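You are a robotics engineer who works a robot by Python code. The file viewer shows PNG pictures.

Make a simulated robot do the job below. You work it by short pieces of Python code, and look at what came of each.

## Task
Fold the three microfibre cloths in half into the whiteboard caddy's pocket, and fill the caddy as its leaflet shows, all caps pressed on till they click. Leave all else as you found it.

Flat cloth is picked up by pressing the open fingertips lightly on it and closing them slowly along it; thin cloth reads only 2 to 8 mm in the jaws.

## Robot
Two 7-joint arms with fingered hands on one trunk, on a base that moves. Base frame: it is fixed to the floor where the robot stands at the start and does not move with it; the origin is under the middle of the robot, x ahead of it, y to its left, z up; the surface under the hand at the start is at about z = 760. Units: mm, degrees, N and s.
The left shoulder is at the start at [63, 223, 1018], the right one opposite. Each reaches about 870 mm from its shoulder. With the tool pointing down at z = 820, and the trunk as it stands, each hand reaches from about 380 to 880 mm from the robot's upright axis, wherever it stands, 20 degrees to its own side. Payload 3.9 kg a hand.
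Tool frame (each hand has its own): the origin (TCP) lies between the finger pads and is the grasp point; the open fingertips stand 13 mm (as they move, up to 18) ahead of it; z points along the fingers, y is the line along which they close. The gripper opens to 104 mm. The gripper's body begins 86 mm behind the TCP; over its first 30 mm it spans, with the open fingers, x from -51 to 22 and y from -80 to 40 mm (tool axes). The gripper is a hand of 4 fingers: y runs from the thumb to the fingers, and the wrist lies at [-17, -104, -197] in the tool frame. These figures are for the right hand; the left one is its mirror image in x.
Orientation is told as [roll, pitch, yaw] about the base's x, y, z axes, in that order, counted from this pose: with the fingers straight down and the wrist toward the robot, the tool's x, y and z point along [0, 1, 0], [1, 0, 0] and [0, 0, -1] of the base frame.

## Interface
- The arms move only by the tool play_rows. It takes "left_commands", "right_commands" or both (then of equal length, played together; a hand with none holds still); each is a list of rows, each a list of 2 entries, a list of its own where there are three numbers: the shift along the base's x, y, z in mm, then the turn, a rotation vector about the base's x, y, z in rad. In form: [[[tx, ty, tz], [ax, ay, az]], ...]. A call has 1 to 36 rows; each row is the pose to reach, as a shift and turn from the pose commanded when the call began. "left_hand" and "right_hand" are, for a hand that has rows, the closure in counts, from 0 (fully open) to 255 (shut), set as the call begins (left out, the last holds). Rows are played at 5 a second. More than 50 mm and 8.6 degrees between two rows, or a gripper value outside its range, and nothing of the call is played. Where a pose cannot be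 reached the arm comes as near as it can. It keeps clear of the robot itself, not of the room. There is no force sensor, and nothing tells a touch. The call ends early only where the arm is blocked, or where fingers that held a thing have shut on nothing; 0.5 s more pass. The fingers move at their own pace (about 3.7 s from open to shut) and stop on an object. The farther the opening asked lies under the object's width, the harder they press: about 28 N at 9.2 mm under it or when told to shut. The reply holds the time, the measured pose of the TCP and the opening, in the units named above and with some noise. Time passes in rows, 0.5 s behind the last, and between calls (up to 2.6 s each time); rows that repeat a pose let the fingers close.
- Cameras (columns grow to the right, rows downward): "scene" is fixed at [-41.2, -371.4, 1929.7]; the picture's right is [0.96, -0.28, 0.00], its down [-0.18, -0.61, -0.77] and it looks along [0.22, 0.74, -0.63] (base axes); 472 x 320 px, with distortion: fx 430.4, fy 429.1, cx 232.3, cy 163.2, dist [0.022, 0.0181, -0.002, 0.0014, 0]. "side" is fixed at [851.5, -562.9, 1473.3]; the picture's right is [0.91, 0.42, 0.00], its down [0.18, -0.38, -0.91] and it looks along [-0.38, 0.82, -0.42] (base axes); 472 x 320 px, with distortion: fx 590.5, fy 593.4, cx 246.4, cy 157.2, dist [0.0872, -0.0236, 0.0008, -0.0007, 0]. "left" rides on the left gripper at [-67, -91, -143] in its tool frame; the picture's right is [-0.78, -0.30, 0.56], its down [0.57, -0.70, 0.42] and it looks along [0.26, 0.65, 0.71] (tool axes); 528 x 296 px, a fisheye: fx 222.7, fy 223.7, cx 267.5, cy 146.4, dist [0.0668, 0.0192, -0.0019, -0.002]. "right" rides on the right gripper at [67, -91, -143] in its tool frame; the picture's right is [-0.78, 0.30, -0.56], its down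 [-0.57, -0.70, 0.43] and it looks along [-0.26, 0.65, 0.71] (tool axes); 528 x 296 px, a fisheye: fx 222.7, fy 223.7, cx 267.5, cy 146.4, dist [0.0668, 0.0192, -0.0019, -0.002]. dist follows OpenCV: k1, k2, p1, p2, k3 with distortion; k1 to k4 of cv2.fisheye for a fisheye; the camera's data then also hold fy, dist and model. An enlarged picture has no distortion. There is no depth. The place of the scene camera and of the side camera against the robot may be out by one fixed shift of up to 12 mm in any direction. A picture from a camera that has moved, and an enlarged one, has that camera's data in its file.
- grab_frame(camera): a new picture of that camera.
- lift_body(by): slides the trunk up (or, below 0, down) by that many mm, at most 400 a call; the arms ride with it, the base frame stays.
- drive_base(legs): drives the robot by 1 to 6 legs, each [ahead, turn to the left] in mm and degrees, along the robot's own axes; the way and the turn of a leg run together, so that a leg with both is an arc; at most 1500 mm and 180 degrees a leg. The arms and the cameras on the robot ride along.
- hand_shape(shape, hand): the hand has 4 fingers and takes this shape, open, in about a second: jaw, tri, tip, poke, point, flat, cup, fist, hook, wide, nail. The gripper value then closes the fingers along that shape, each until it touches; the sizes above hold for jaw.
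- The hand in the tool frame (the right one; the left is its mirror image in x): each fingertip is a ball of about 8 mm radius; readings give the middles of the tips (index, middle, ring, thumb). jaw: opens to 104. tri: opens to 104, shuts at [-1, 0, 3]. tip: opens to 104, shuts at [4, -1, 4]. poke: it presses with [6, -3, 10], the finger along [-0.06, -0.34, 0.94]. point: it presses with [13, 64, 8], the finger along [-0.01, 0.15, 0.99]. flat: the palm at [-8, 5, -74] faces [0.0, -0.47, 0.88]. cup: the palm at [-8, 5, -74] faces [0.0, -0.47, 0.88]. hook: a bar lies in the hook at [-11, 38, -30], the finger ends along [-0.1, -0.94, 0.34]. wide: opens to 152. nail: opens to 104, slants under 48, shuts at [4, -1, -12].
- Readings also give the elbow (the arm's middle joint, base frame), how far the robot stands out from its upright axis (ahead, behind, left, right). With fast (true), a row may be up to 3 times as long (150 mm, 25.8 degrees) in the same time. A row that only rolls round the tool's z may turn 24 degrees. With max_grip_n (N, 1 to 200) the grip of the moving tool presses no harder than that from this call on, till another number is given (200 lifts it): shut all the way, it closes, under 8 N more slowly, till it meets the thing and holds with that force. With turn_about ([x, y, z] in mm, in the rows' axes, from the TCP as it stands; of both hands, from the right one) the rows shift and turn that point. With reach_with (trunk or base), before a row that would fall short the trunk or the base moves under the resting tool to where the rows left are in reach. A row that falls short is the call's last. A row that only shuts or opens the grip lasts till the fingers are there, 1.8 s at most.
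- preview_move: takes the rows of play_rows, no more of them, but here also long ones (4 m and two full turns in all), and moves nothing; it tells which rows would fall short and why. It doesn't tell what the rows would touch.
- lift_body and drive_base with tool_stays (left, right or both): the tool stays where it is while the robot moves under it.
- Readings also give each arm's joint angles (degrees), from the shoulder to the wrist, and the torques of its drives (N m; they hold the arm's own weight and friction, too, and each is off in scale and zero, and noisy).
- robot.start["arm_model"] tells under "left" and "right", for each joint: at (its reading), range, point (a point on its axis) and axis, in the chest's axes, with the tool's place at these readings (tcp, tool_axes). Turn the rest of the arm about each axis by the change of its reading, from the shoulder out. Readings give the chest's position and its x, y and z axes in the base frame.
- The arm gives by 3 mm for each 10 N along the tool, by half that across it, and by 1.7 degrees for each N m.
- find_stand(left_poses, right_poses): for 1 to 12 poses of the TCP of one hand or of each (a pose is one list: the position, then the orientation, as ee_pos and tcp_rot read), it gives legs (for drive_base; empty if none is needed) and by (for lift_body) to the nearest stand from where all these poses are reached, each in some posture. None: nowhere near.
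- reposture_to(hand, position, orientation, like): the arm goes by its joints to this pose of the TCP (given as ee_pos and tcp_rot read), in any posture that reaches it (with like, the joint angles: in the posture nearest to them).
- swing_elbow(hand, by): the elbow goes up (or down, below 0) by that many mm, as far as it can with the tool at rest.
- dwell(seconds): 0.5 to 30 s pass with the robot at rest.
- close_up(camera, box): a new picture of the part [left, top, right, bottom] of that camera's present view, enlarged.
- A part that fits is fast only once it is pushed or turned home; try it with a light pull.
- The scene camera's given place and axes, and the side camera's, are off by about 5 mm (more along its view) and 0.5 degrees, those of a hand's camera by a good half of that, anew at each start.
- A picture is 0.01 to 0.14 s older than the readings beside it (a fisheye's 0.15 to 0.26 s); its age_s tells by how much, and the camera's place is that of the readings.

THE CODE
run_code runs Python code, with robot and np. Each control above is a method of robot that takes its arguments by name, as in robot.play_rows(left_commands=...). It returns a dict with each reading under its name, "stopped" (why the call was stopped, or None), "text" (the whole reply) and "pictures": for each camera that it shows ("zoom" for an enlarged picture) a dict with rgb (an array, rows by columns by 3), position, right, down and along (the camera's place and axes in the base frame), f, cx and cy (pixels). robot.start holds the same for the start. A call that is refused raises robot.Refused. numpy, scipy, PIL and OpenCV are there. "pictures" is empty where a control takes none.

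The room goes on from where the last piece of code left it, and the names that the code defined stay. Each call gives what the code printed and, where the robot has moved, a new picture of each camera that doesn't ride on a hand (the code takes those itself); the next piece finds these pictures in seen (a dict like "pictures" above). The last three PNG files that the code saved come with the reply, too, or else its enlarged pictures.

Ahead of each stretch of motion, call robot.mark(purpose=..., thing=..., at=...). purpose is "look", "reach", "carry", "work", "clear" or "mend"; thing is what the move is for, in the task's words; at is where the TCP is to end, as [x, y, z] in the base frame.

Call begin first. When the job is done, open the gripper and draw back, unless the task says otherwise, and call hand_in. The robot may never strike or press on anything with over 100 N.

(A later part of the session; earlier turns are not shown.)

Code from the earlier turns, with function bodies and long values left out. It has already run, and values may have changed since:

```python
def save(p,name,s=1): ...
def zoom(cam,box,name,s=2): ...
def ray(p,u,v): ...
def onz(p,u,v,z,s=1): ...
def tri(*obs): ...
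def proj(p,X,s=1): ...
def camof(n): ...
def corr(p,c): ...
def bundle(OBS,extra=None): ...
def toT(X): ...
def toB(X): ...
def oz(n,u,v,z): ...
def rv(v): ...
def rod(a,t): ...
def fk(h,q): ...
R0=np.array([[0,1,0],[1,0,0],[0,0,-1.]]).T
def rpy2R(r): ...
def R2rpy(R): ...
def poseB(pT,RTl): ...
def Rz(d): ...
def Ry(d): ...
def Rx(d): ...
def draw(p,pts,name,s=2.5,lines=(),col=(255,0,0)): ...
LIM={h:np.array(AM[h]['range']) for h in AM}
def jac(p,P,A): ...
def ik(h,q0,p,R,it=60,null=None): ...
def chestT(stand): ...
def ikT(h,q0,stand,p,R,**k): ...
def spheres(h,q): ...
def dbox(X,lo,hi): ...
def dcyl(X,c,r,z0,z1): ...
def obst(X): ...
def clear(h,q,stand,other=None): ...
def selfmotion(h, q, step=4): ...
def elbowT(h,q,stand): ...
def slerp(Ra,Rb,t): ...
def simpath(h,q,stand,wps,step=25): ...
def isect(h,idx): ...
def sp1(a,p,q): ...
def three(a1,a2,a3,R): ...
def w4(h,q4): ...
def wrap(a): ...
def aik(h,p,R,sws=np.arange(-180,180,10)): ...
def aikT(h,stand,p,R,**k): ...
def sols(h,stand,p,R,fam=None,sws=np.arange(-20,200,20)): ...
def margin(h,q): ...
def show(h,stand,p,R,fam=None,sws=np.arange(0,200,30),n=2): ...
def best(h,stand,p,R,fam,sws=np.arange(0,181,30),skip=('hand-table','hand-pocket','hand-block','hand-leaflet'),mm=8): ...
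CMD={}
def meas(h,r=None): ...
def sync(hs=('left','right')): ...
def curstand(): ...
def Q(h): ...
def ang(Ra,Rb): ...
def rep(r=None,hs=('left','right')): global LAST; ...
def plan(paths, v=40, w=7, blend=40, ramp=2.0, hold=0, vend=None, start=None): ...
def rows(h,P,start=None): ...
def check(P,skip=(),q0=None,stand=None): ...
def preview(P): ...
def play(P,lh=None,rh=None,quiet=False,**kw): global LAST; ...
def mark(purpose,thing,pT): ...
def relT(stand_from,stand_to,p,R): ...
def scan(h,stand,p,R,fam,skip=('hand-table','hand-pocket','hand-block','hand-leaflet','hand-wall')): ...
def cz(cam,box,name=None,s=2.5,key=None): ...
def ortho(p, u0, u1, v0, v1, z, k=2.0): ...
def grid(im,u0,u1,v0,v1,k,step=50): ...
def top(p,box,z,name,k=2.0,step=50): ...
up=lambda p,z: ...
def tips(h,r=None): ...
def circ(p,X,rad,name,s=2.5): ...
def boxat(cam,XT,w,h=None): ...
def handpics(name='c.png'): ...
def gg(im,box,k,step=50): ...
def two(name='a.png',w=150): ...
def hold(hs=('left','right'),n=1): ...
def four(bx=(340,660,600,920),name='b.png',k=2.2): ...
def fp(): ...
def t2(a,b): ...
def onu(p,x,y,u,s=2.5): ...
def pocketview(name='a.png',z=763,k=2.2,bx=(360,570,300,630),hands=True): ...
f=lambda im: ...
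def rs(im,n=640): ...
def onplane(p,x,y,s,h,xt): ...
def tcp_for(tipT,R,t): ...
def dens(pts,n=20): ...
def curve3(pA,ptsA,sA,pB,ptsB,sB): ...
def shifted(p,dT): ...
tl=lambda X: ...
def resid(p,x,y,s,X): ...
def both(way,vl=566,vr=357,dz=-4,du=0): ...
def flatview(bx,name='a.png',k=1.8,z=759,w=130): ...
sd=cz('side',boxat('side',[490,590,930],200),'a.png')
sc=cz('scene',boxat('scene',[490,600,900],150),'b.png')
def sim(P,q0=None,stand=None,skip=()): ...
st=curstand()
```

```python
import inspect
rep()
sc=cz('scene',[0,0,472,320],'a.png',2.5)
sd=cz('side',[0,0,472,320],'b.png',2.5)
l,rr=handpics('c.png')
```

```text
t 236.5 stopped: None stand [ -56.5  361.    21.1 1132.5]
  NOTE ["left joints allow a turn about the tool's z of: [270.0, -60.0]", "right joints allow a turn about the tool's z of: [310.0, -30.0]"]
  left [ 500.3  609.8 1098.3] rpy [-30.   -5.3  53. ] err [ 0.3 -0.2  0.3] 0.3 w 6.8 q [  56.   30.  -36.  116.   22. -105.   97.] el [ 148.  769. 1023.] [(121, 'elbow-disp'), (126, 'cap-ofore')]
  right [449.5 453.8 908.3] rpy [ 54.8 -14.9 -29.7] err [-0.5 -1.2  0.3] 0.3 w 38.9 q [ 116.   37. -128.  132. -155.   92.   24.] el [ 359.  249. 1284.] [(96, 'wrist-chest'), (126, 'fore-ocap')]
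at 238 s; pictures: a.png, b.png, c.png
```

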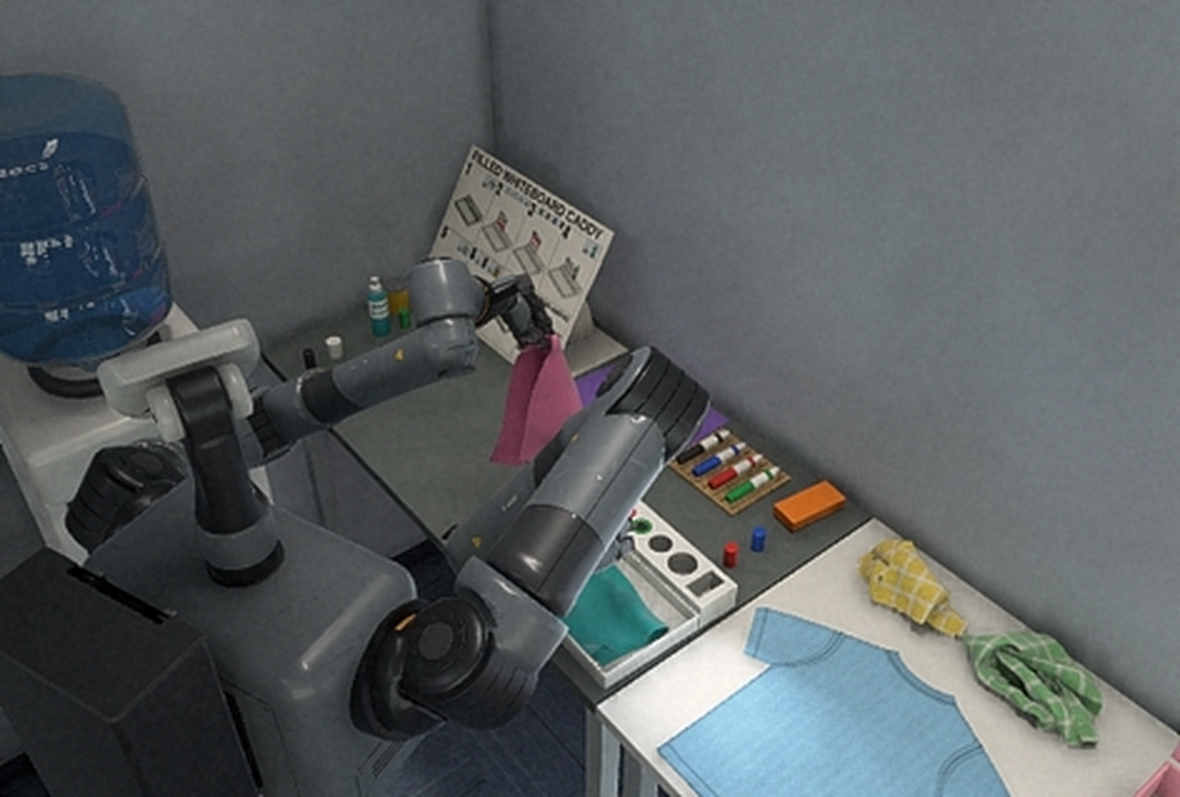

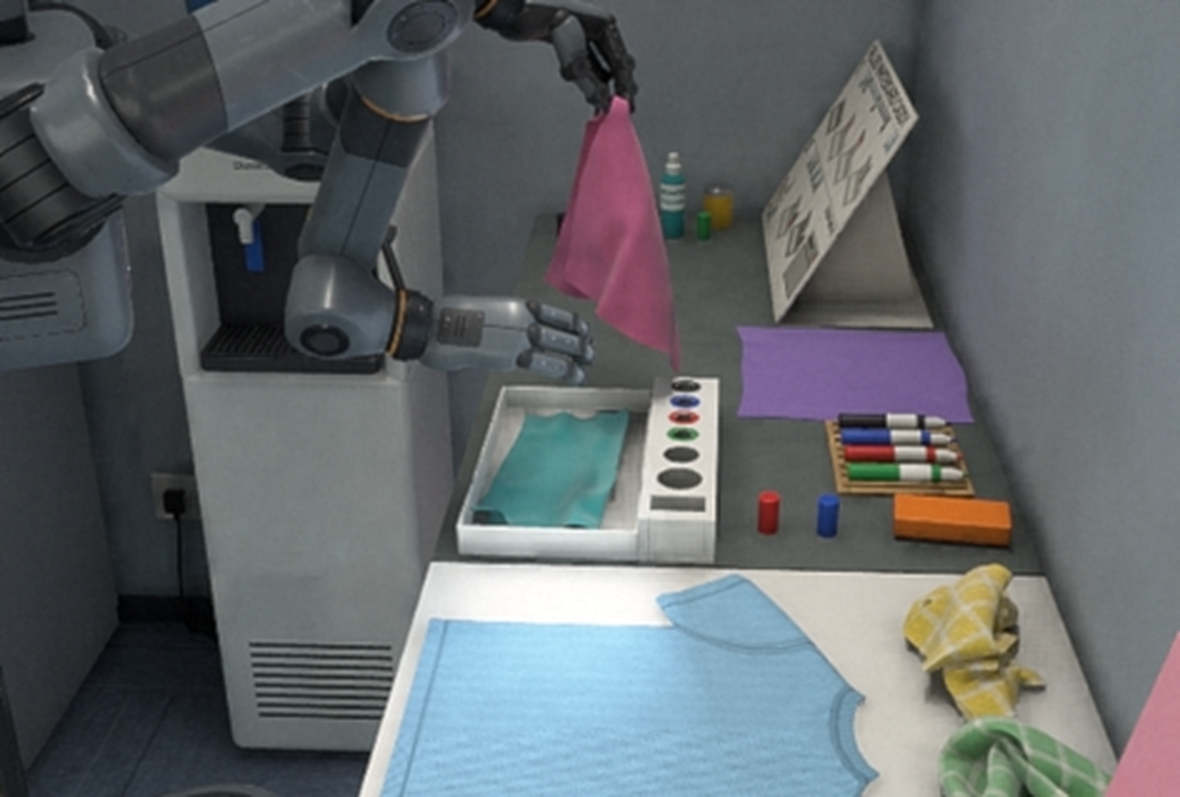

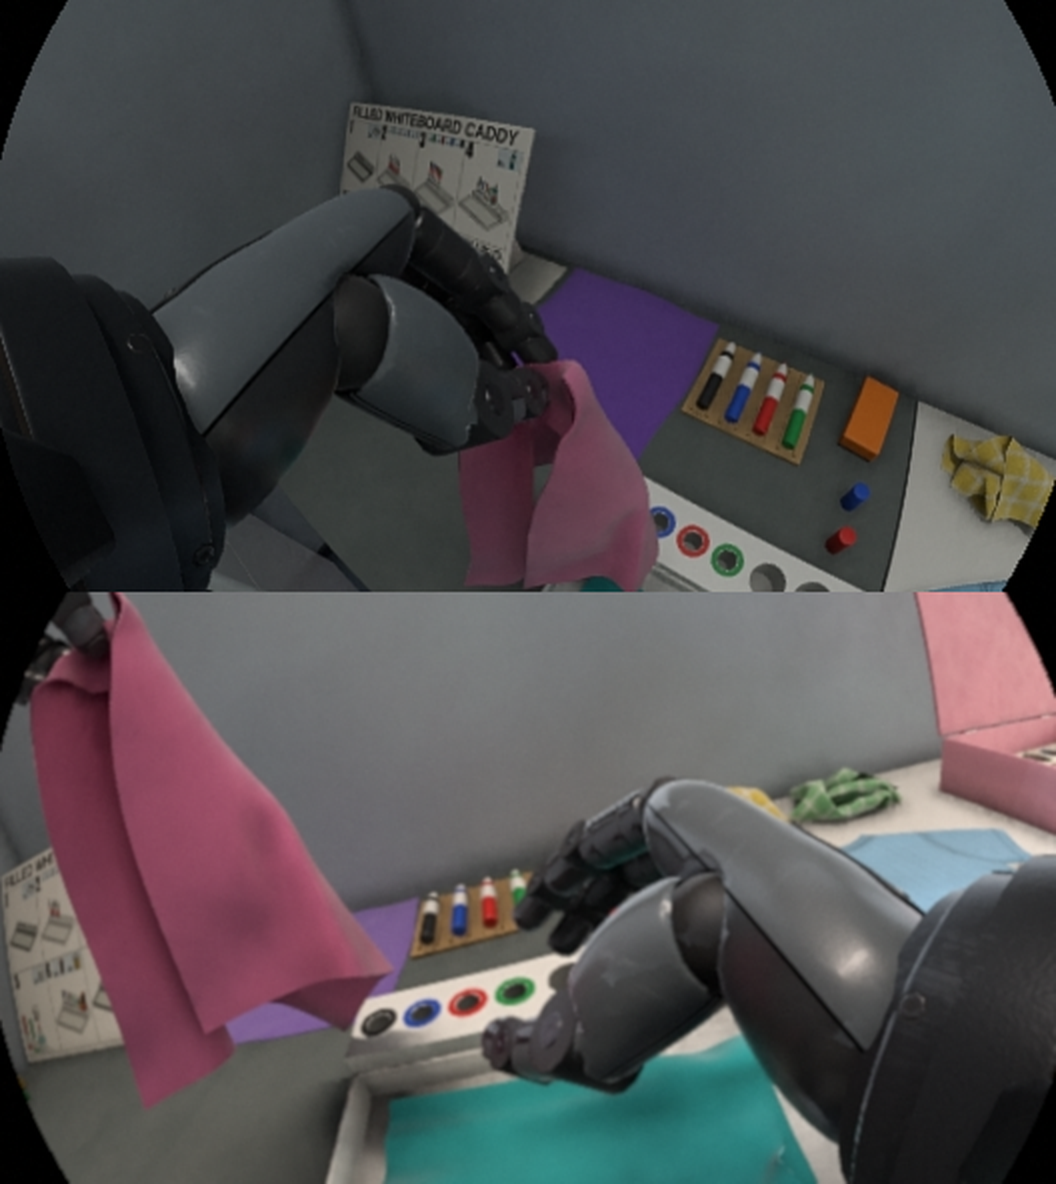

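```python
print(LIM['left'].T, LIM['right'].T)
def opening(R):
    z=R[:,2]; return (np.degrees(np.arctan2(z[1],z[0]))+180)%360, np.degrees(np.arccos(-z[2]))
def Bpos(p,R):
    o,_=opening(R); a=np.radians(o+30); return np.array(p)+[68*np.cos(a),68*np.sin(a),-198]
res=[]
s=curstand()
import itertools,time
t0=time.time()
for yaw in(-20,0,20,40,55):
  for op in(220,240):
    for lean in(22,):
      d=np.radians(op-180-yaw); zx,zy=np.sin(np.radians(lean))*np.cos(d),np.sin(np.radians(lean))*np.sin(d)
      g=np.degrees(np.arcsin(zy)); al=np.degrees(np.arcsin(zx/np.cos(np.radians(g))))
      RL=Rz(yaw)@Ry(-al)@Rx(g)@R0
      for pL in[(500,610,1098),(530,660,1080),(560,620,1110),(480,680,1070),(540,560,1110)]:
        B=Bpos(pL,RL)
        for gr in(55,70):
          RR=Rz(op-260)@Ry(-10)@Rx(gr)@R0
          P=plan({'left':[(pL,RL)],'right':[(B,RR)]},v=40,w=10)
          q,er,mg,w=sim(P,skip=('hand-table','hand-pocket','hand-block'))
          res.append((min(w[0],60)+min(mg,15)*2-er*10,yaw,op,round(al),round(g),pL,gr,round(er,1),round(mg),w,q['left'].round(0),q['right'].round(0)))
print(time.time()-t0)
res.sort(key=lambda a:-a[0])
for r_ in res[:25]: print(r_)
```

```text
[[ -66.  -23. -147.    2. -164. -115. -172.]
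 [ 170.  147.  147.  144.  164.  115.  172.]] [[ -66.  -23. -147.    2. -164. -115. -172.]
 [ 170.  147.  147.  144.  164.  115.  172.]]
2.562835216522217
(np.float64(81.26633106037214), 0, 220, 17, 14, (530, 660, 1080), 55, np.float64(0.0), 11, (63, 'cam-ofore'), array([ 63.,  46., -45., 111.,  33., -81.,  43.]), array([ 105.,   21., -114.,   95., -141.,   85.,   10.]))
(np.float64(80.89672752438385), 0, 220, 17, 14, (560, 620, 1110), 55, np.float64(0.0), 10, (66, 'cam-ofore'), array([ 72.,  39., -48., 103.,  34., -83.,  44.]), array([ 110.,   30., -117.,  102., -141.,   80.,   11.]))
(np.float64(80.7233305970697), -20, 220, 11, 19, (530, 660, 1080), 55, np.float64(0.0), 10, (80, 'elbow-jug'), array([ 63.,  48., -42., 109.,  48., -74.,  20.]), array([ 105.,   21., -114.,   95., -141.,   85.,   10.]))
(np.float64(79.74637432196964), -20, 220, 11, 19, (500, 610, 1098), 55, np.float64(0.1), 10, (74, 'cam-ofore'), array([ 65.,  46., -42., 116.,  46., -81.,  26.]), array([ 109.,   27., -115.,  109., -140.,   90.,   16.]))
(np.float64(79.45189727461738), -20, 220, 11, 19, (560, 620, 1110), 55, np.float64(0.1), 10, (85, 'cam-ofore'), array([ 72.,  41., -45., 101.,  48., -76.,  21.]), array([ 110.,   30., -117.,  102., -141.,   80.,   11.]))
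(np.float64(79.06402591387419), -20, 220, 11, 19, (540, 560, 1110), 55, np.float64(0.1), 10, (72, 'cam-ofore'), array([ 74.,  37., -48., 106.,  45., -81.,  29.]), array([ 113.,   37., -122.,  115., -144.,   83.,   17.]))
(np.float64(78.62901174233559), 20, 220, 21, 7, (480, 680, 1070), 70, np.float64(0.0), 9, (70, 'cap-ofore'), array([ 57.,  48., -45., 121.,  23., -94.,  62.]), array([  99.,   12., -113.,   96., -155.,   98.,   25.]))
(np.float64(77.74950540511142), 0, 240, 11, 19, (480, 680, 1070), 55, np.float64(0.0), 9, (70, 'elbow-jug'), array([ 60.,  50., -43., 119.,  36., -90.,  40.]), array([ 109.,   24., -120.,  105., -155.,   73.,   14.]))
(np.float64(77.68672076882747), 20, 240, 17, 14, (480, 680, 1070), 55, np.float64(0.0), 9, (65, 'cap-ofore'), array([  62.,   46.,  -48.,  118.,   25., -100.,   59.]), array([ 109.,   24., -120.,  105., -155.,   73.,   14.]))
(np.float64(77.05976232011731), -20, 240, 4, 22, (480, 680, 1070), 55, np.float64(0.1), 9, (62, 'elbow-jug'), array([ 60.,  52., -38., 117.,  51., -83.,  17.]), array([ 109.,   24., -120.,  105., -155.,   73.,   14.]))
(np.float64(77.05068445024244), 0, 220, 17, 14, (500, 610, 1098), 70, np.float64(0.0), 9, (71, 'cam-ofore'), array([ 66.,  43., -46., 117.,  33., -90.,  48.]), array([ 104.,   24., -118.,  111., -155.,   98.,   29.]))
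(np.float64(76.81983714336383), 0, 220, 17, 14, (480, 680, 1070), 55, np.float64(0.1), 11, (56, 'cam-ofore'), array([ 54.,  52., -40., 122.,  34., -83.,  43.]), array([ 104.,   15., -110.,   95., -140.,   91.,   12.]))
(np.float64(76.36175301833816), -20, 220, 11, 19, (500, 610, 1098), 70, np.float64(0.1), 9, (90, 'elbow-jug'), array([ 65.,  46., -42., 116.,  46., -81.,  26.]), array([ 104.,   24., -118.,  111., -155.,   98.,   29.]))
(np.float64(75.87520619860537), -20, 220, 11, 19, (530, 660, 1080), 70, np.float64(0.0), 8, (80, 'elbow-jug'), array([ 63.,  48., -42., 109.,  48., -74.,  20.]), array([ 101.,   19., -116.,   96., -156.,   92.,   25.]))
(np.float64(75.84082531057872), 0, 220, 17, 14, (530, 660, 1080), 70, np.float64(0.0), 8, (89, 'elbow-jug'), array([ 63.,  46., -45., 111.,  33., -81.,  43.]), array([ 101.,   19., -116.,   97., -156.,   92.,   25.]))
(np.float64(75.77775222559266), 20, 220, 21, 7, (530, 660, 1080), 70, np.float64(0.0), 8, (71, 'cap-ofore'), array([ 64.,  42., -49., 110.,  24., -91.,  62.]), array([ 101.,   19., -116.,   97., -156.,   92.,   25.]))
(np.float64(75.03944803287297), 0, 220, 17, 14, (560, 620, 1110), 70, np.float64(0.0), 8, (93, 'cam-ofore'), array([ 72.,  39., -48., 103.,  34., -83.,  44.]), array([ 106.,   28., -119.,  104., -156.,   88.,   26.]))
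(np.float64(74.99860446715907), 20, 220, 21, 7, (560, 620, 1110), 70, np.float64(0.0), 8, (69, 'cap-ofore'), array([ 73.,  34., -51., 101.,  25., -93.,  62.]), array([ 106.,   28., -119.,  104., -156.,   88.,   26.]))
(np.float64(74.82098245910828), 0, 220, 17, 14, (480, 680, 1070), 70, np.float64(0.1), 9, (57, 'elbow-jug'), array([ 54.,  52., -40., 122.,  34., -83.,  43.]), array([  99.,   12., -114.,   96., -155.,   98.,   25.]))
(np.float64(74.28022514044), -20, 220, 11, 19, (560, 620, 1110), 70, np.float64(0.1), 8, (101, 'wrist-chest'), array([ 72.,  41., -45., 101.,  48., -76.,  21.]), array([ 106.,   28., -119.,  104., -156.,   88.,   26.]))
(np.float64(73.02698448590644), 0, 240, 11, 19, (530, 660, 1080), 55, np.float64(0.0), 7, (86, 'cam-ofore'), array([ 68.,  43., -48., 107.,  36., -87.,  39.]), array([ 110.,   29., -123.,  103., -157.,   65.,   14.]))
(np.float64(72.97350265910751), 20, 240, 17, 14, (530, 660, 1080), 55, np.float64(0.0), 7, (65, 'cap-ofore'), array([ 69.,  39., -52., 105.,  26., -97.,  59.]), array([ 110.,   29., -123.,  103., -157.,   65.,   14.]))
(np.float64(72.12352028151224), -20, 240, 4, 22, (530, 660, 1080), 55, np.float64(0.1), 7, (98, 'elbow-jug'), array([ 68.,  45., -44., 105.,  50., -82.,  16.]), array([ 110.,   29., -123.,  103., -157.,   65.,   14.]))
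(np.float64(72.00820740612825), 20, 220, 21, 7, (500, 610, 1098), 70, np.float64(0.0), 9, (55, 'cam-ofore'), array([  68.,   38.,  -50.,  115.,   24., -101.,   66.]), array([ 104.,   24., -118.,  111., -155.,   98.,   29.]))
(np.float64(70.14653867745234), -20, 220, 11, 19, (480, 680, 1070), 55, np.float64(0.0), 11, (49, 'elbow-jug'), array([ 54.,  55., -36., 120.,  49., -75.,  20.]), array([ 104.,   15., -110.,   95., -140.,   91.,   12.]))
at 238 s; pictures: none, as the robot has not moved
```

```python
RL=Rz(5)@Ry(-17)@Rx(17)@R0; pL=(515,622,1102)
P=plan({'left':[(pL,RL)]},v=30,w=6)
check(P); 
if preview(P):
    mark('work','pink cloth',pL); play(P)
```

```text
sim left rows 12 err 0.1 margin 10 q [ 70.  41. -49. 112.  30. -93.  50.] el [ 152.  799. 1099.] [(114, 'elbow-disp', 4), (118, 'elbow-jug', 11), (119, 'cam-ofore', 11), (124, 'cap-ofore', 7)]
  preview: every row is in reach
t 240.8 stopped: None stand [ -56.4  360.7   21.1 1131.4]
  NOTE ["left joints allow a turn about the tool's z of: [170.0, -40.0]"]
  left [ 515.7  622.3 1102.1] rpy [ 17.  -16.9   5. ] err [0.7 0.3 0.1] 0.1 w 6.5 q [ 70.  40. -49. 112.  30. -93.  49.] el [ 153.  798. 1097.] [(119, 'cam-ofore'), (120, 'elbow-jug')]
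at 241 s; pictures: scene, side
```

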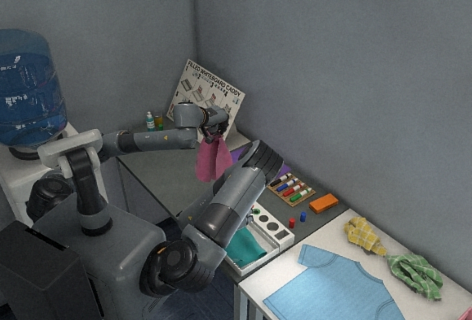

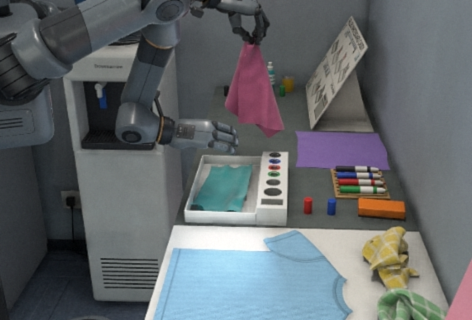

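```python
c=[505,600,950]
sc=cz('scene',boxat('scene',c,170),'a.png',2.5)
sd=cz('side',boxat('side',c,240),'b.png',2.5)
l,rr=handpics('c.png')
```

```text
at 242 s; pictures: a.png, b.png, c.png
```

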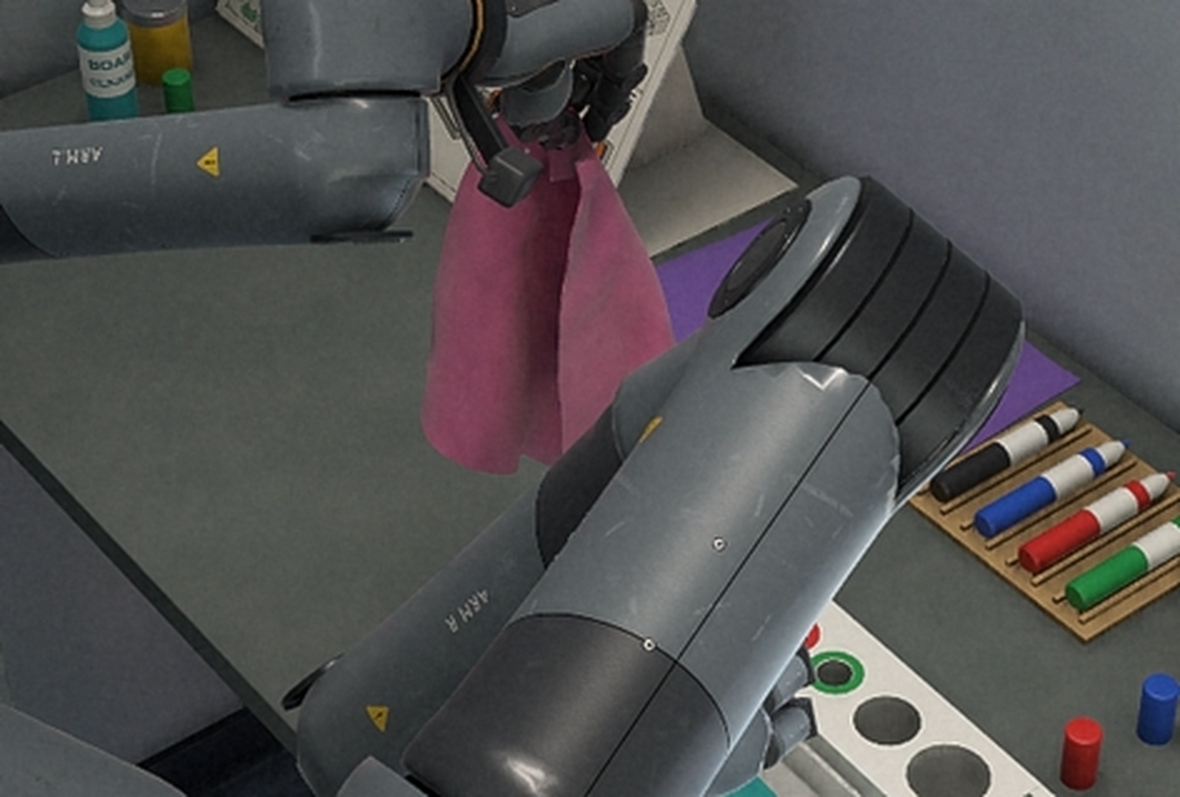

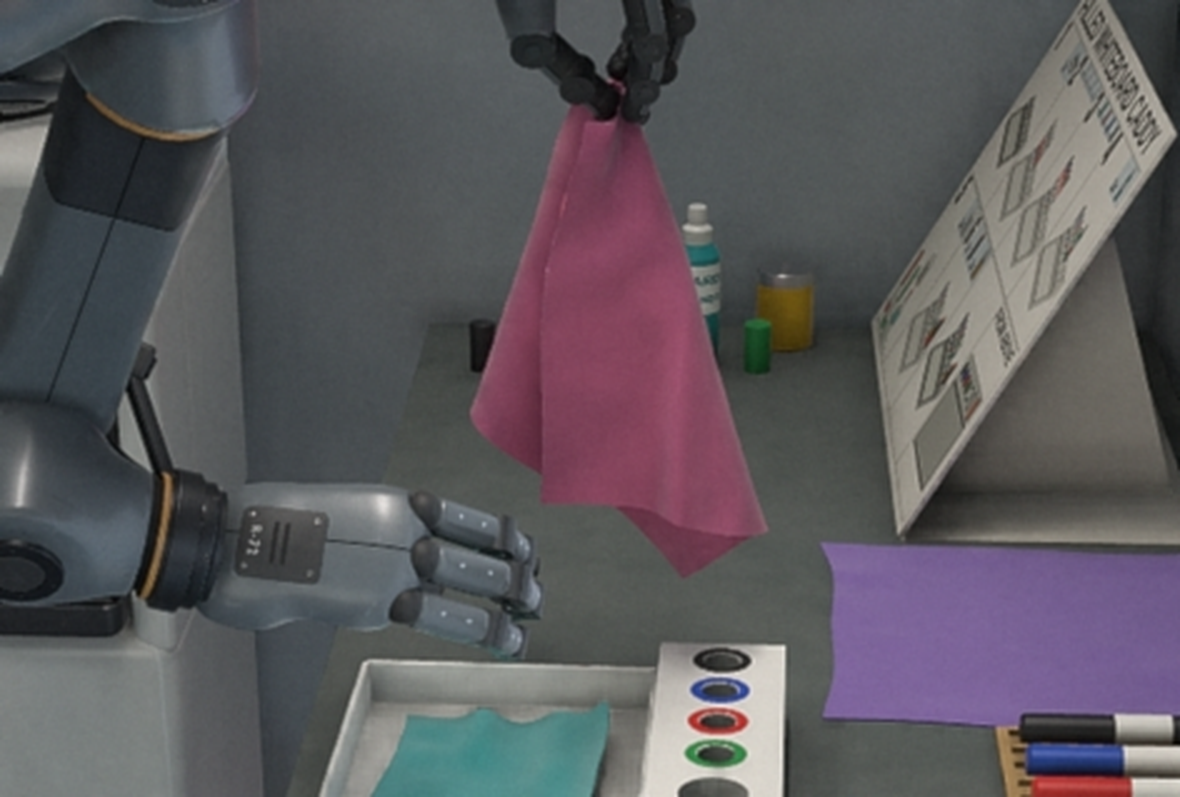

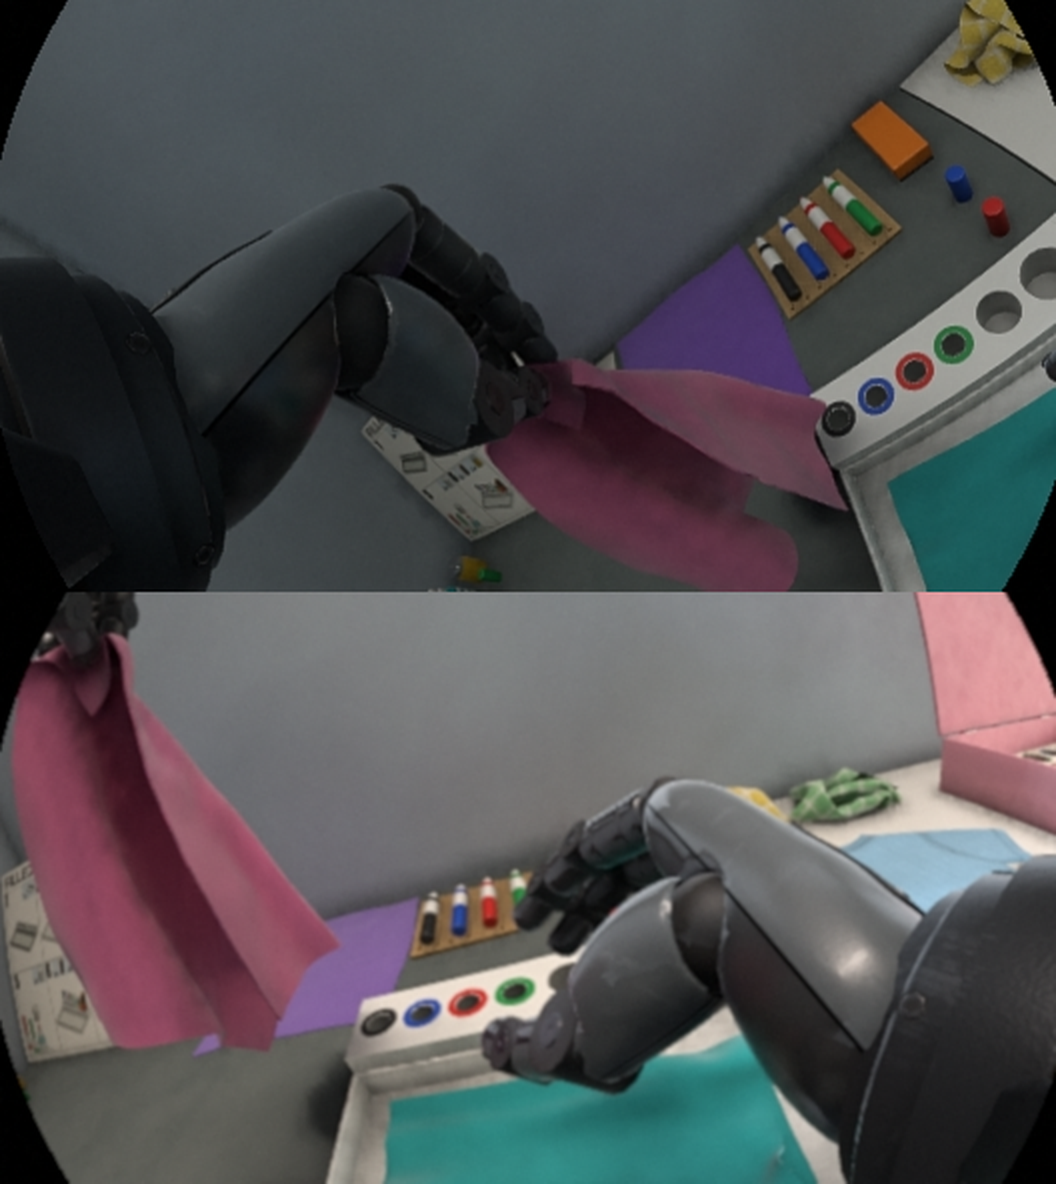

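```python
lz=cz('left',[330,160,460,290],'a.png',2.5); rz=cz('right',[70,120,200,250],'b.png',2.5)
print(lz['rgb'].shape, rz['rgb'].shape)
lc=corr(l,np.zeros(6)); rc=corr(rr,np.zeros(6))
for nm,a,b,c in[('B',(543,500),(845,509),(272,426)),('fold',(767,530),(820,403),(339,351)),('C',(686,577),None,(268,458))]:
    print(nm,'side+right',(lambda x:(toT(x[0]).round(1),x[1]))(tri((sd,*a,2.5),(rc,*c,2))))
    if b: print(nm,'side+left',(lambda x:(toT(x[0]).round(1),x[1]))(tri((sd,*a,2.5),(lc,*b,2))), 'l+r',(lambda x:(toT(x[0]).round(1),x[1]))(tri((rc,*c,2),(lc,*b,2))))
```

```text
(528, 528, 3) (528, 528, 3)
B side+right (array([479.9, 596.2, 894.4]), [0.7, 0.7])
B side+left (array([480.7, 593.3, 895.1]), [0.8, 0.8]) l+r (array([480.5, 594.8, 895.2]), [1.5, 1.5])
fold side+right (array([598. , 601.4, 872.1]), [3.9, 3.9])
fold side+left (array([584.5, 591.9, 870.6]), [16.9, 16.9]) l+r (array([557.7, 581.1, 888.1]), [1.5, 1.5])
C side+right (array([555.3, 682.9, 813. ]), [0.4, 0.4])
at 242 s; pictures: a.png, b.png
```

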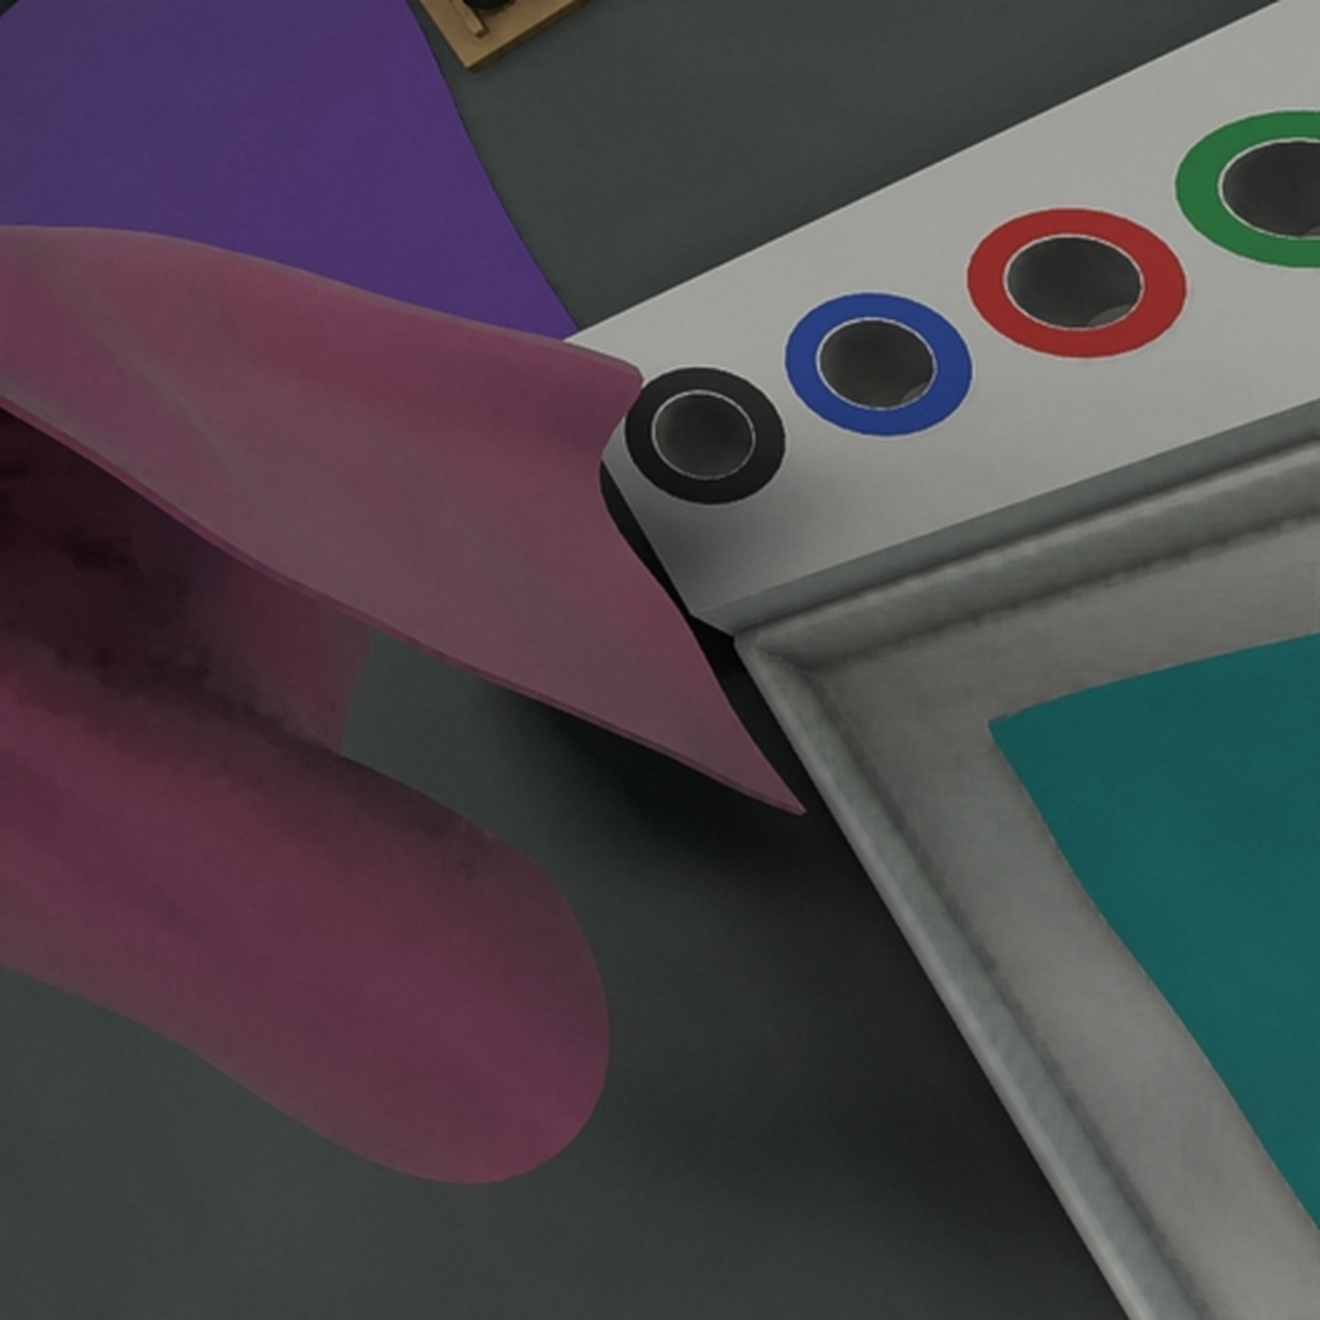

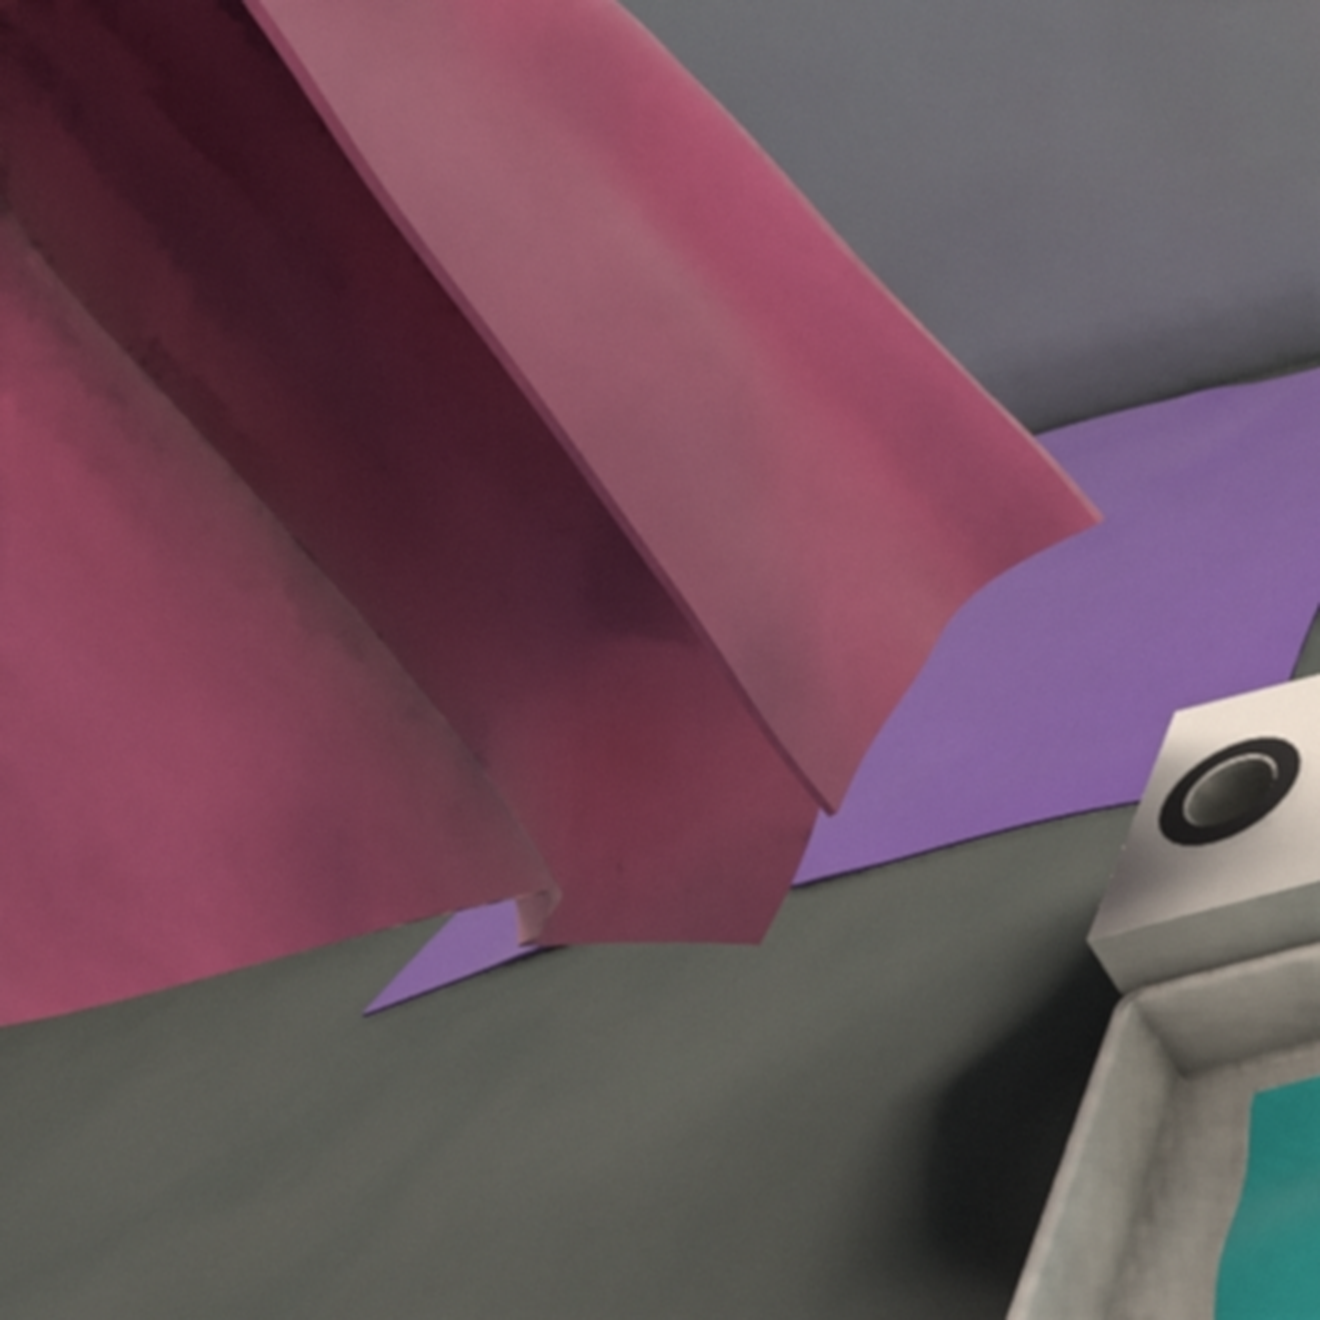

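```python
E2=curve3(rz,[(834,814),(875,745),(920,675),(960,605),(1020,562),(1100,520)],2.5,sd,[(543,500),(580,503),(618,505),(660,520),(700,531),(740,536),(767,530)],2.5)
print(E2)
E2b=curve3(rz,[(834,814),(875,745),(920,675),(960,605),(1020,562),(1100,520)],2.5,lz,[(804,812),(750,720),(690,612),(620,520),(602,470),(612,430),(642,380)],2.5)
print(E2b)
E1=curve3(rz,[(834,814),(690,615),(550,420),(400,215),(260,5)],2.5,lz,[(804,812),(600,720),(400,630),(240,555),(0,403)],2.5)
print(E1)
E1=curve3(rz,[(834,814),(690,615),(550,420),(400,215),(260,5)],2.5,sd,[(543,500),(543,400),(544,310),(550,265),(570,190),(585,125)],2.5)
print(E1)
```

```text
[[479.5 591.7 893.7   1.7]
 [483.4 583.9 898.4   0.1]
 [502.9 586.5 896.    0. ]
 [580.5 625.6 862.9   0. ]
 [578.3 608.5 870.3   0. ]
 [514.3 556.1 907.9   0. ]]
[[481.7 593.6 890.1   0.1]
 [495.5 593.3 890.6   0.1]
 [511.3 592.6 890.8   0.1]
 [532.9 594.9 889.3   0. ]
 [545.7 589.4 887.6   0.1]
 [553.4 578.1 887.3   1.4]]
[[ 481.1  593.3  890.5    0.3]
 [ 481.7  593.9  926.8    0. ]
 [ 484.1  595.9  956.9    0. ]
 [ 487.8  599.6  984.9    0. ]
 [ 487.1  598.2 1010.6    0. ]]
[[ 479.5  591.7  893.7    1.7]
 [ 480.4  592.6  926.9    0.6]
 [ 480.6  593.2  958.3    0.2]
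 [ 481.1  593.9  985.7    0.3]
 [ 482.8  594.7 1010.7    0.1]]
at 242 s; pictures: none, as the robot has not moved
```

```python
pL0,RL0=CMD['left']; B0=np.array([480.5,594,893.5])
res=[]
for dy in(0,15,25,35,45):
  for dp in[(0,0,0),(20,30,0),(-10,50,-10),(30,60,0),(40,0,0),(0,70,-15)]:
    pL=pL0+dp; RL=Rz(dy)@RL0; B=pL+Rz(dy)@(B0-pL0)
    for mis in(10,20,30):
      for gr in(55,65):
        RR=Rz(-85+dy+mis)@Ry(-10)@Rx(gr)@R0
        G=B+Rz(dy)@np.array([13,0,22])
        P=plan({'left':[(pL,RL)],'right':[(G,RR)]},v=40,w=10)
        q,er,mg,w=sim(P,skip=('hand-table','hand-pocket','hand-block'))
        res.append((round(min(w[0],50)+min(mg,12)*2-er*10-mis*.6,1),dy,dp,mis,gr,round(er,1),round(mg),w,q['left'].round(0),q['right'].round(0)))
res.sort(key=lambda a:-a[0])
for r_ in res[:20]: print(r_)
```

```text
(np.float64(58.1), 0, (30, 60, 0), 20, 65, np.float64(0.1), 13, (47, 'cap-ofore'), array([ 68.,  44., -47., 105.,  32., -85.,  43.]), array([  99.,    1., -105.,   59., -137.,  101.,    7.]))
(np.float64(55.2), 0, (30, 60, 0), 30, 65, np.float64(0.0), 12, (50, 'cap-ofore'), array([ 68.,  44., -47., 105.,  32., -85.,  43.]), array([ 102.,    7., -107.,   72., -140.,   95.,    9.]))
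(np.float64(53.8), 0, (30, 60, 0), 10, 65, np.float64(0.1), 9, (42, 'fore-ofore'), array([ 68.,  44., -47., 105.,  32., -85.,  43.]), array([  97.,   -7., -103.,   43., -135.,  105.,    4.]))
(np.float64(53.6), 0, (0, 70, -15), 20, 65, np.float64(0.1), 11, (44, 'cap-ofore'), array([ 63.,  49., -45., 113.,  32., -86.,  44.]), array([  98.,   -3., -104.,   58., -138.,  104.,    8.]))
(np.float64(52.0), 0, (0, 70, -15), 30, 65, np.float64(0.1), 12, (47, 'cap-ofore'), array([ 63.,  49., -45., 113.,  32., -86.,  44.]), array([ 100.,    3., -106.,   71., -141.,   98.,   11.]))
(np.float64(51.4), 15, (30, 60, 0), 10, 65, np.float64(0.1), 12, (34, 'fore-ofore'), array([ 73.,  39., -51., 100.,  27., -97.,  54.]), array([ 101.,    5., -106.,   66., -138.,   97.,    8.]))
(np.float64(50.1), 15, (30, 60, 0), 20, 65, np.float64(0.1), 11, (40, 'cap-ofore'), array([ 73.,  39., -51., 100.,  27., -97.,  54.]), array([ 103.,   11., -109.,   77., -142.,   91.,   11.]))
(np.float64(49.9), 0, (0, 70, -15), 10, 65, np.float64(0.1), 7, (43, 'cap-ofore'), array([ 63.,  49., -45., 113.,  32., -86.,  44.]), array([  96.,  -12., -103.,   41., -136.,  107.,    5.]))
(np.float64(49.1), 25, (30, 60, 0), 10, 65, np.float64(0.0), 11, (33, 'cap-ofore'), array([  76.,   35.,  -54.,   94.,   25., -104.,   60.]), array([ 103.,   12., -109.,   77., -142.,   90.,   10.]))
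(np.float64(48.2), 25, (30, 60, 0), 20, 65, np.float64(0.0), 11, (39, 'cap-ofore'), array([  76.,   35.,  -54.,   94.,   25., -104.,   60.]), array([ 105.,   17., -112.,   85., -148.,   83.,   13.]))
(np.float64(47.4), 25, (30, 60, 0), 30, 65, np.float64(0.0), 10, (46, 'cap-ofore'), array([  76.,   35.,  -54.,   94.,   25., -104.,   60.]), array([ 107.,   22., -115.,   92., -154.,   75.,   15.]))
(np.float64(46.7), 15, (30, 60, 0), 30, 65, np.float64(0.1), 11, (44, 'cap-ofore'), array([ 73.,  39., -51., 100.,  27., -97.,  54.]), array([ 105.,   17., -112.,   86., -147.,   84.,   13.]))
(np.float64(45.3), 15, (0, 70, -15), 10, 65, np.float64(0.1), 12, (28, 'cap-ofore'), array([ 68.,  43., -50., 108.,  26., -98.,  55.]), array([  99.,    1., -105.,   65., -139.,  100.,   10.]))
(np.float64(45.1), 0, (-10, 50, -10), 30, 65, np.float64(0.1), 12, (40, 'cap-ofore'), array([ 64.,  47., -45., 115.,  31., -89.,  46.]), array([ 101.,    7., -106.,   78., -140.,  101.,   13.]))
(np.float64(44.7), 45, (30, 60, 0), 10, 65, np.float64(0.0), 2, (46, 'cap-ofore'), array([  89.,   32.,  -68.,   82.,   37., -113.,   79.]), array([ 106.,   22., -116.,   90., -155.,   73.,   15.]))
(np.float64(44.4), 15, (0, 70, -15), 20, 65, np.float64(0.1), 11, (34, 'cap-ofore'), array([ 68.,  43., -50., 108.,  26., -98.,  55.]), array([ 101.,    7., -108.,   76., -143.,   94.,   12.]))
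(np.float64(44.1), 0, (20, 30, 0), 30, 65, np.float64(0.1), 12, (39, 'cap-ofore'), array([ 69.,  42., -48., 108.,  31., -89.,  46.]), array([ 103.,   12., -108.,   81., -139.,   98.,   13.]))
(np.float64(42.6), 0, (20, 30, 0), 20, 65, np.float64(0.1), 11, (33, 'cap-ofore'), array([ 69.,  42., -48., 108.,  31., -89.,  46.]), array([ 101.,    6., -106.,   70., -136.,  104.,   12.]))
(np.float64(41.9), 15, (0, 70, -15), 30, 65, np.float64(0.1), 11, (39, 'cap-ofore'), array([ 68.,  43., -50., 108.,  26., -98.,  55.]), array([ 103.,   13., -110.,   85., -148.,   87.,   14.]))
(np.float64(41.3), 35, (30, 60, 0), 10, 65, np.float64(0.0), 5, (38, 'fore-ofore'), array([  79.,   30.,  -56.,   88.,   24., -110.,   66.]), array([ 105.,   17., -112.,   85., -148.,   82.,   12.]))
at 242 s; pictures: none, as the robot has not moved
```

```python
dy=15; pL=pL0+[30,50,0]; RL=Rz(dy)@RL0; B=pL+Rz(dy)@(B0-pL0)
RR=Rz(-46)@Ry(-10)@Rx(64)@R0
G=B+Rz(dy)@np.array([15,0,23])-RR[:,2]*3-[3,4,0]
pre=G-42*np.array([np.cos(np.radians(28)),np.sin(np.radians(28)),0])
print(B,G,pre)
P=plan({'left':[(pL,RL)],'right':[(pre,RR)]},v=30,w=6)
q=check(P)
check(plan({'left':[(pL,RL)],'right':[(G,RR)]},start={'left':(pL,RL),'right':(pre,RR)}),q0=q)
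if preview(P):
    mark('reach','pink cloth',pre); play(P,rh=155,max_grip_n=14)
```

```text
[518.9 636.  893.5] [528.3 634.2 917.8] [491.2 614.5 917.8]
  sim left rows 7 err 0.1 margin 18 q [ 73.  38. -52. 100.  27. -97.  55.] el [ 168.  783. 1109.] [(46, 'cap-ofore', 6), (113, 'cam-ofore', 0), (120, 'elbow-jug', 0), (123, 'elbow-disp', 0)]
  sim right rows 7 err 0.0 margin 11 q [ 106.   17. -110.   93. -142.   95.   16.] el [ 350.  338. 1214.] [(46, 'fore-ocap', 6), (103, 'wrist-chest', 0), (113, 'fore-ocam', 0), (124, 'hand-pocket', 6)]
  sim left rows 3 err 0.1 margin 18 q [ 73.  38. -52. 100.  27. -97.  55.] el [ 168.  783. 1109.] [(36, 'cap-ofore', 2), (138, 'elbow-jug', 0), (141, 'elbow-disp', 0), (221, 'elbow-chest', 0)]
  sim right rows 3 err 0.0 margin 21 q [ 104.   16. -110.   85. -143.   89.   12.] el [ 350.  340. 1205.] [(36, 'fore-ocap', 2), (124, 'hand-pocket', 0), (132, 'hand-block', 2), (153, 'hand-table', 0)]
  preview: every row is in reach
t 244.1 stopped: None stand [ -56.5  360.6   21.1 1131.2]
  NOTE ["left joints allow a turn about the tool's z of: [130.0, -110.0]", "right joints allow a turn about the tool's z of: [300.0, -60.0]"]
  left [ 545.3  672.3 1102.9] rpy [ 17.  -16.9  19.8] err [0.3 0.3 0.9] 0.2 w 6.5 q [ 74.  38. -52.  99.  27. -97.  55.] el [ 168.  784. 1111.] [(48, 'cap-ofore'), (137, 'elbow-jug')]
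  right [491.3 613.  917.9] rpy [ 63.8 -10.1 -45.7] err [ 0.1 -1.5  0.1] 0.3 w 40.2 q [ 106.   18. -110.   94. -142.   94.   16.] el [ 350.  336. 1216.] [(48, 'fore-ocap'), (125, 'hand-pocket')]
at 244 s; pictures: scene, side
```

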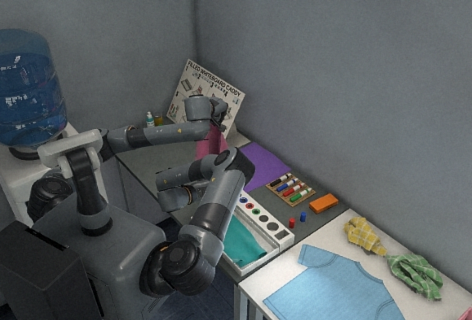

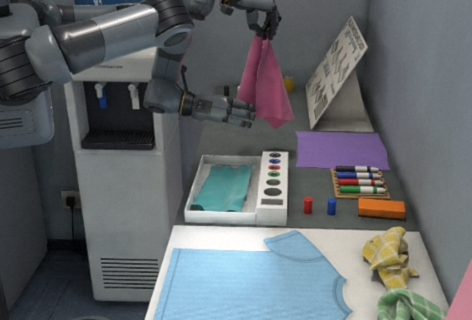

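```python
lz=cz('left',boxat('left',B+[-15,-10,10],130,130),'a.png',2.2); rz=cz('right',boxat('right',B+[-10,-5,15],150,150),'b.png',2.2)
sd=cz('side',boxat('side',B+[-10,-10,30],120),'c.png',2.5)
print([toT(t).round(1) for t in tips('right')])
```

```text
[array([514.2, 599.4, 928.9]), array([512.1, 591.7, 911.2]), array([504.7, 580.3, 893.9]), array([473. , 635.3, 911.7])]
at 245 s; pictures: a.png, b.png, c.png
```

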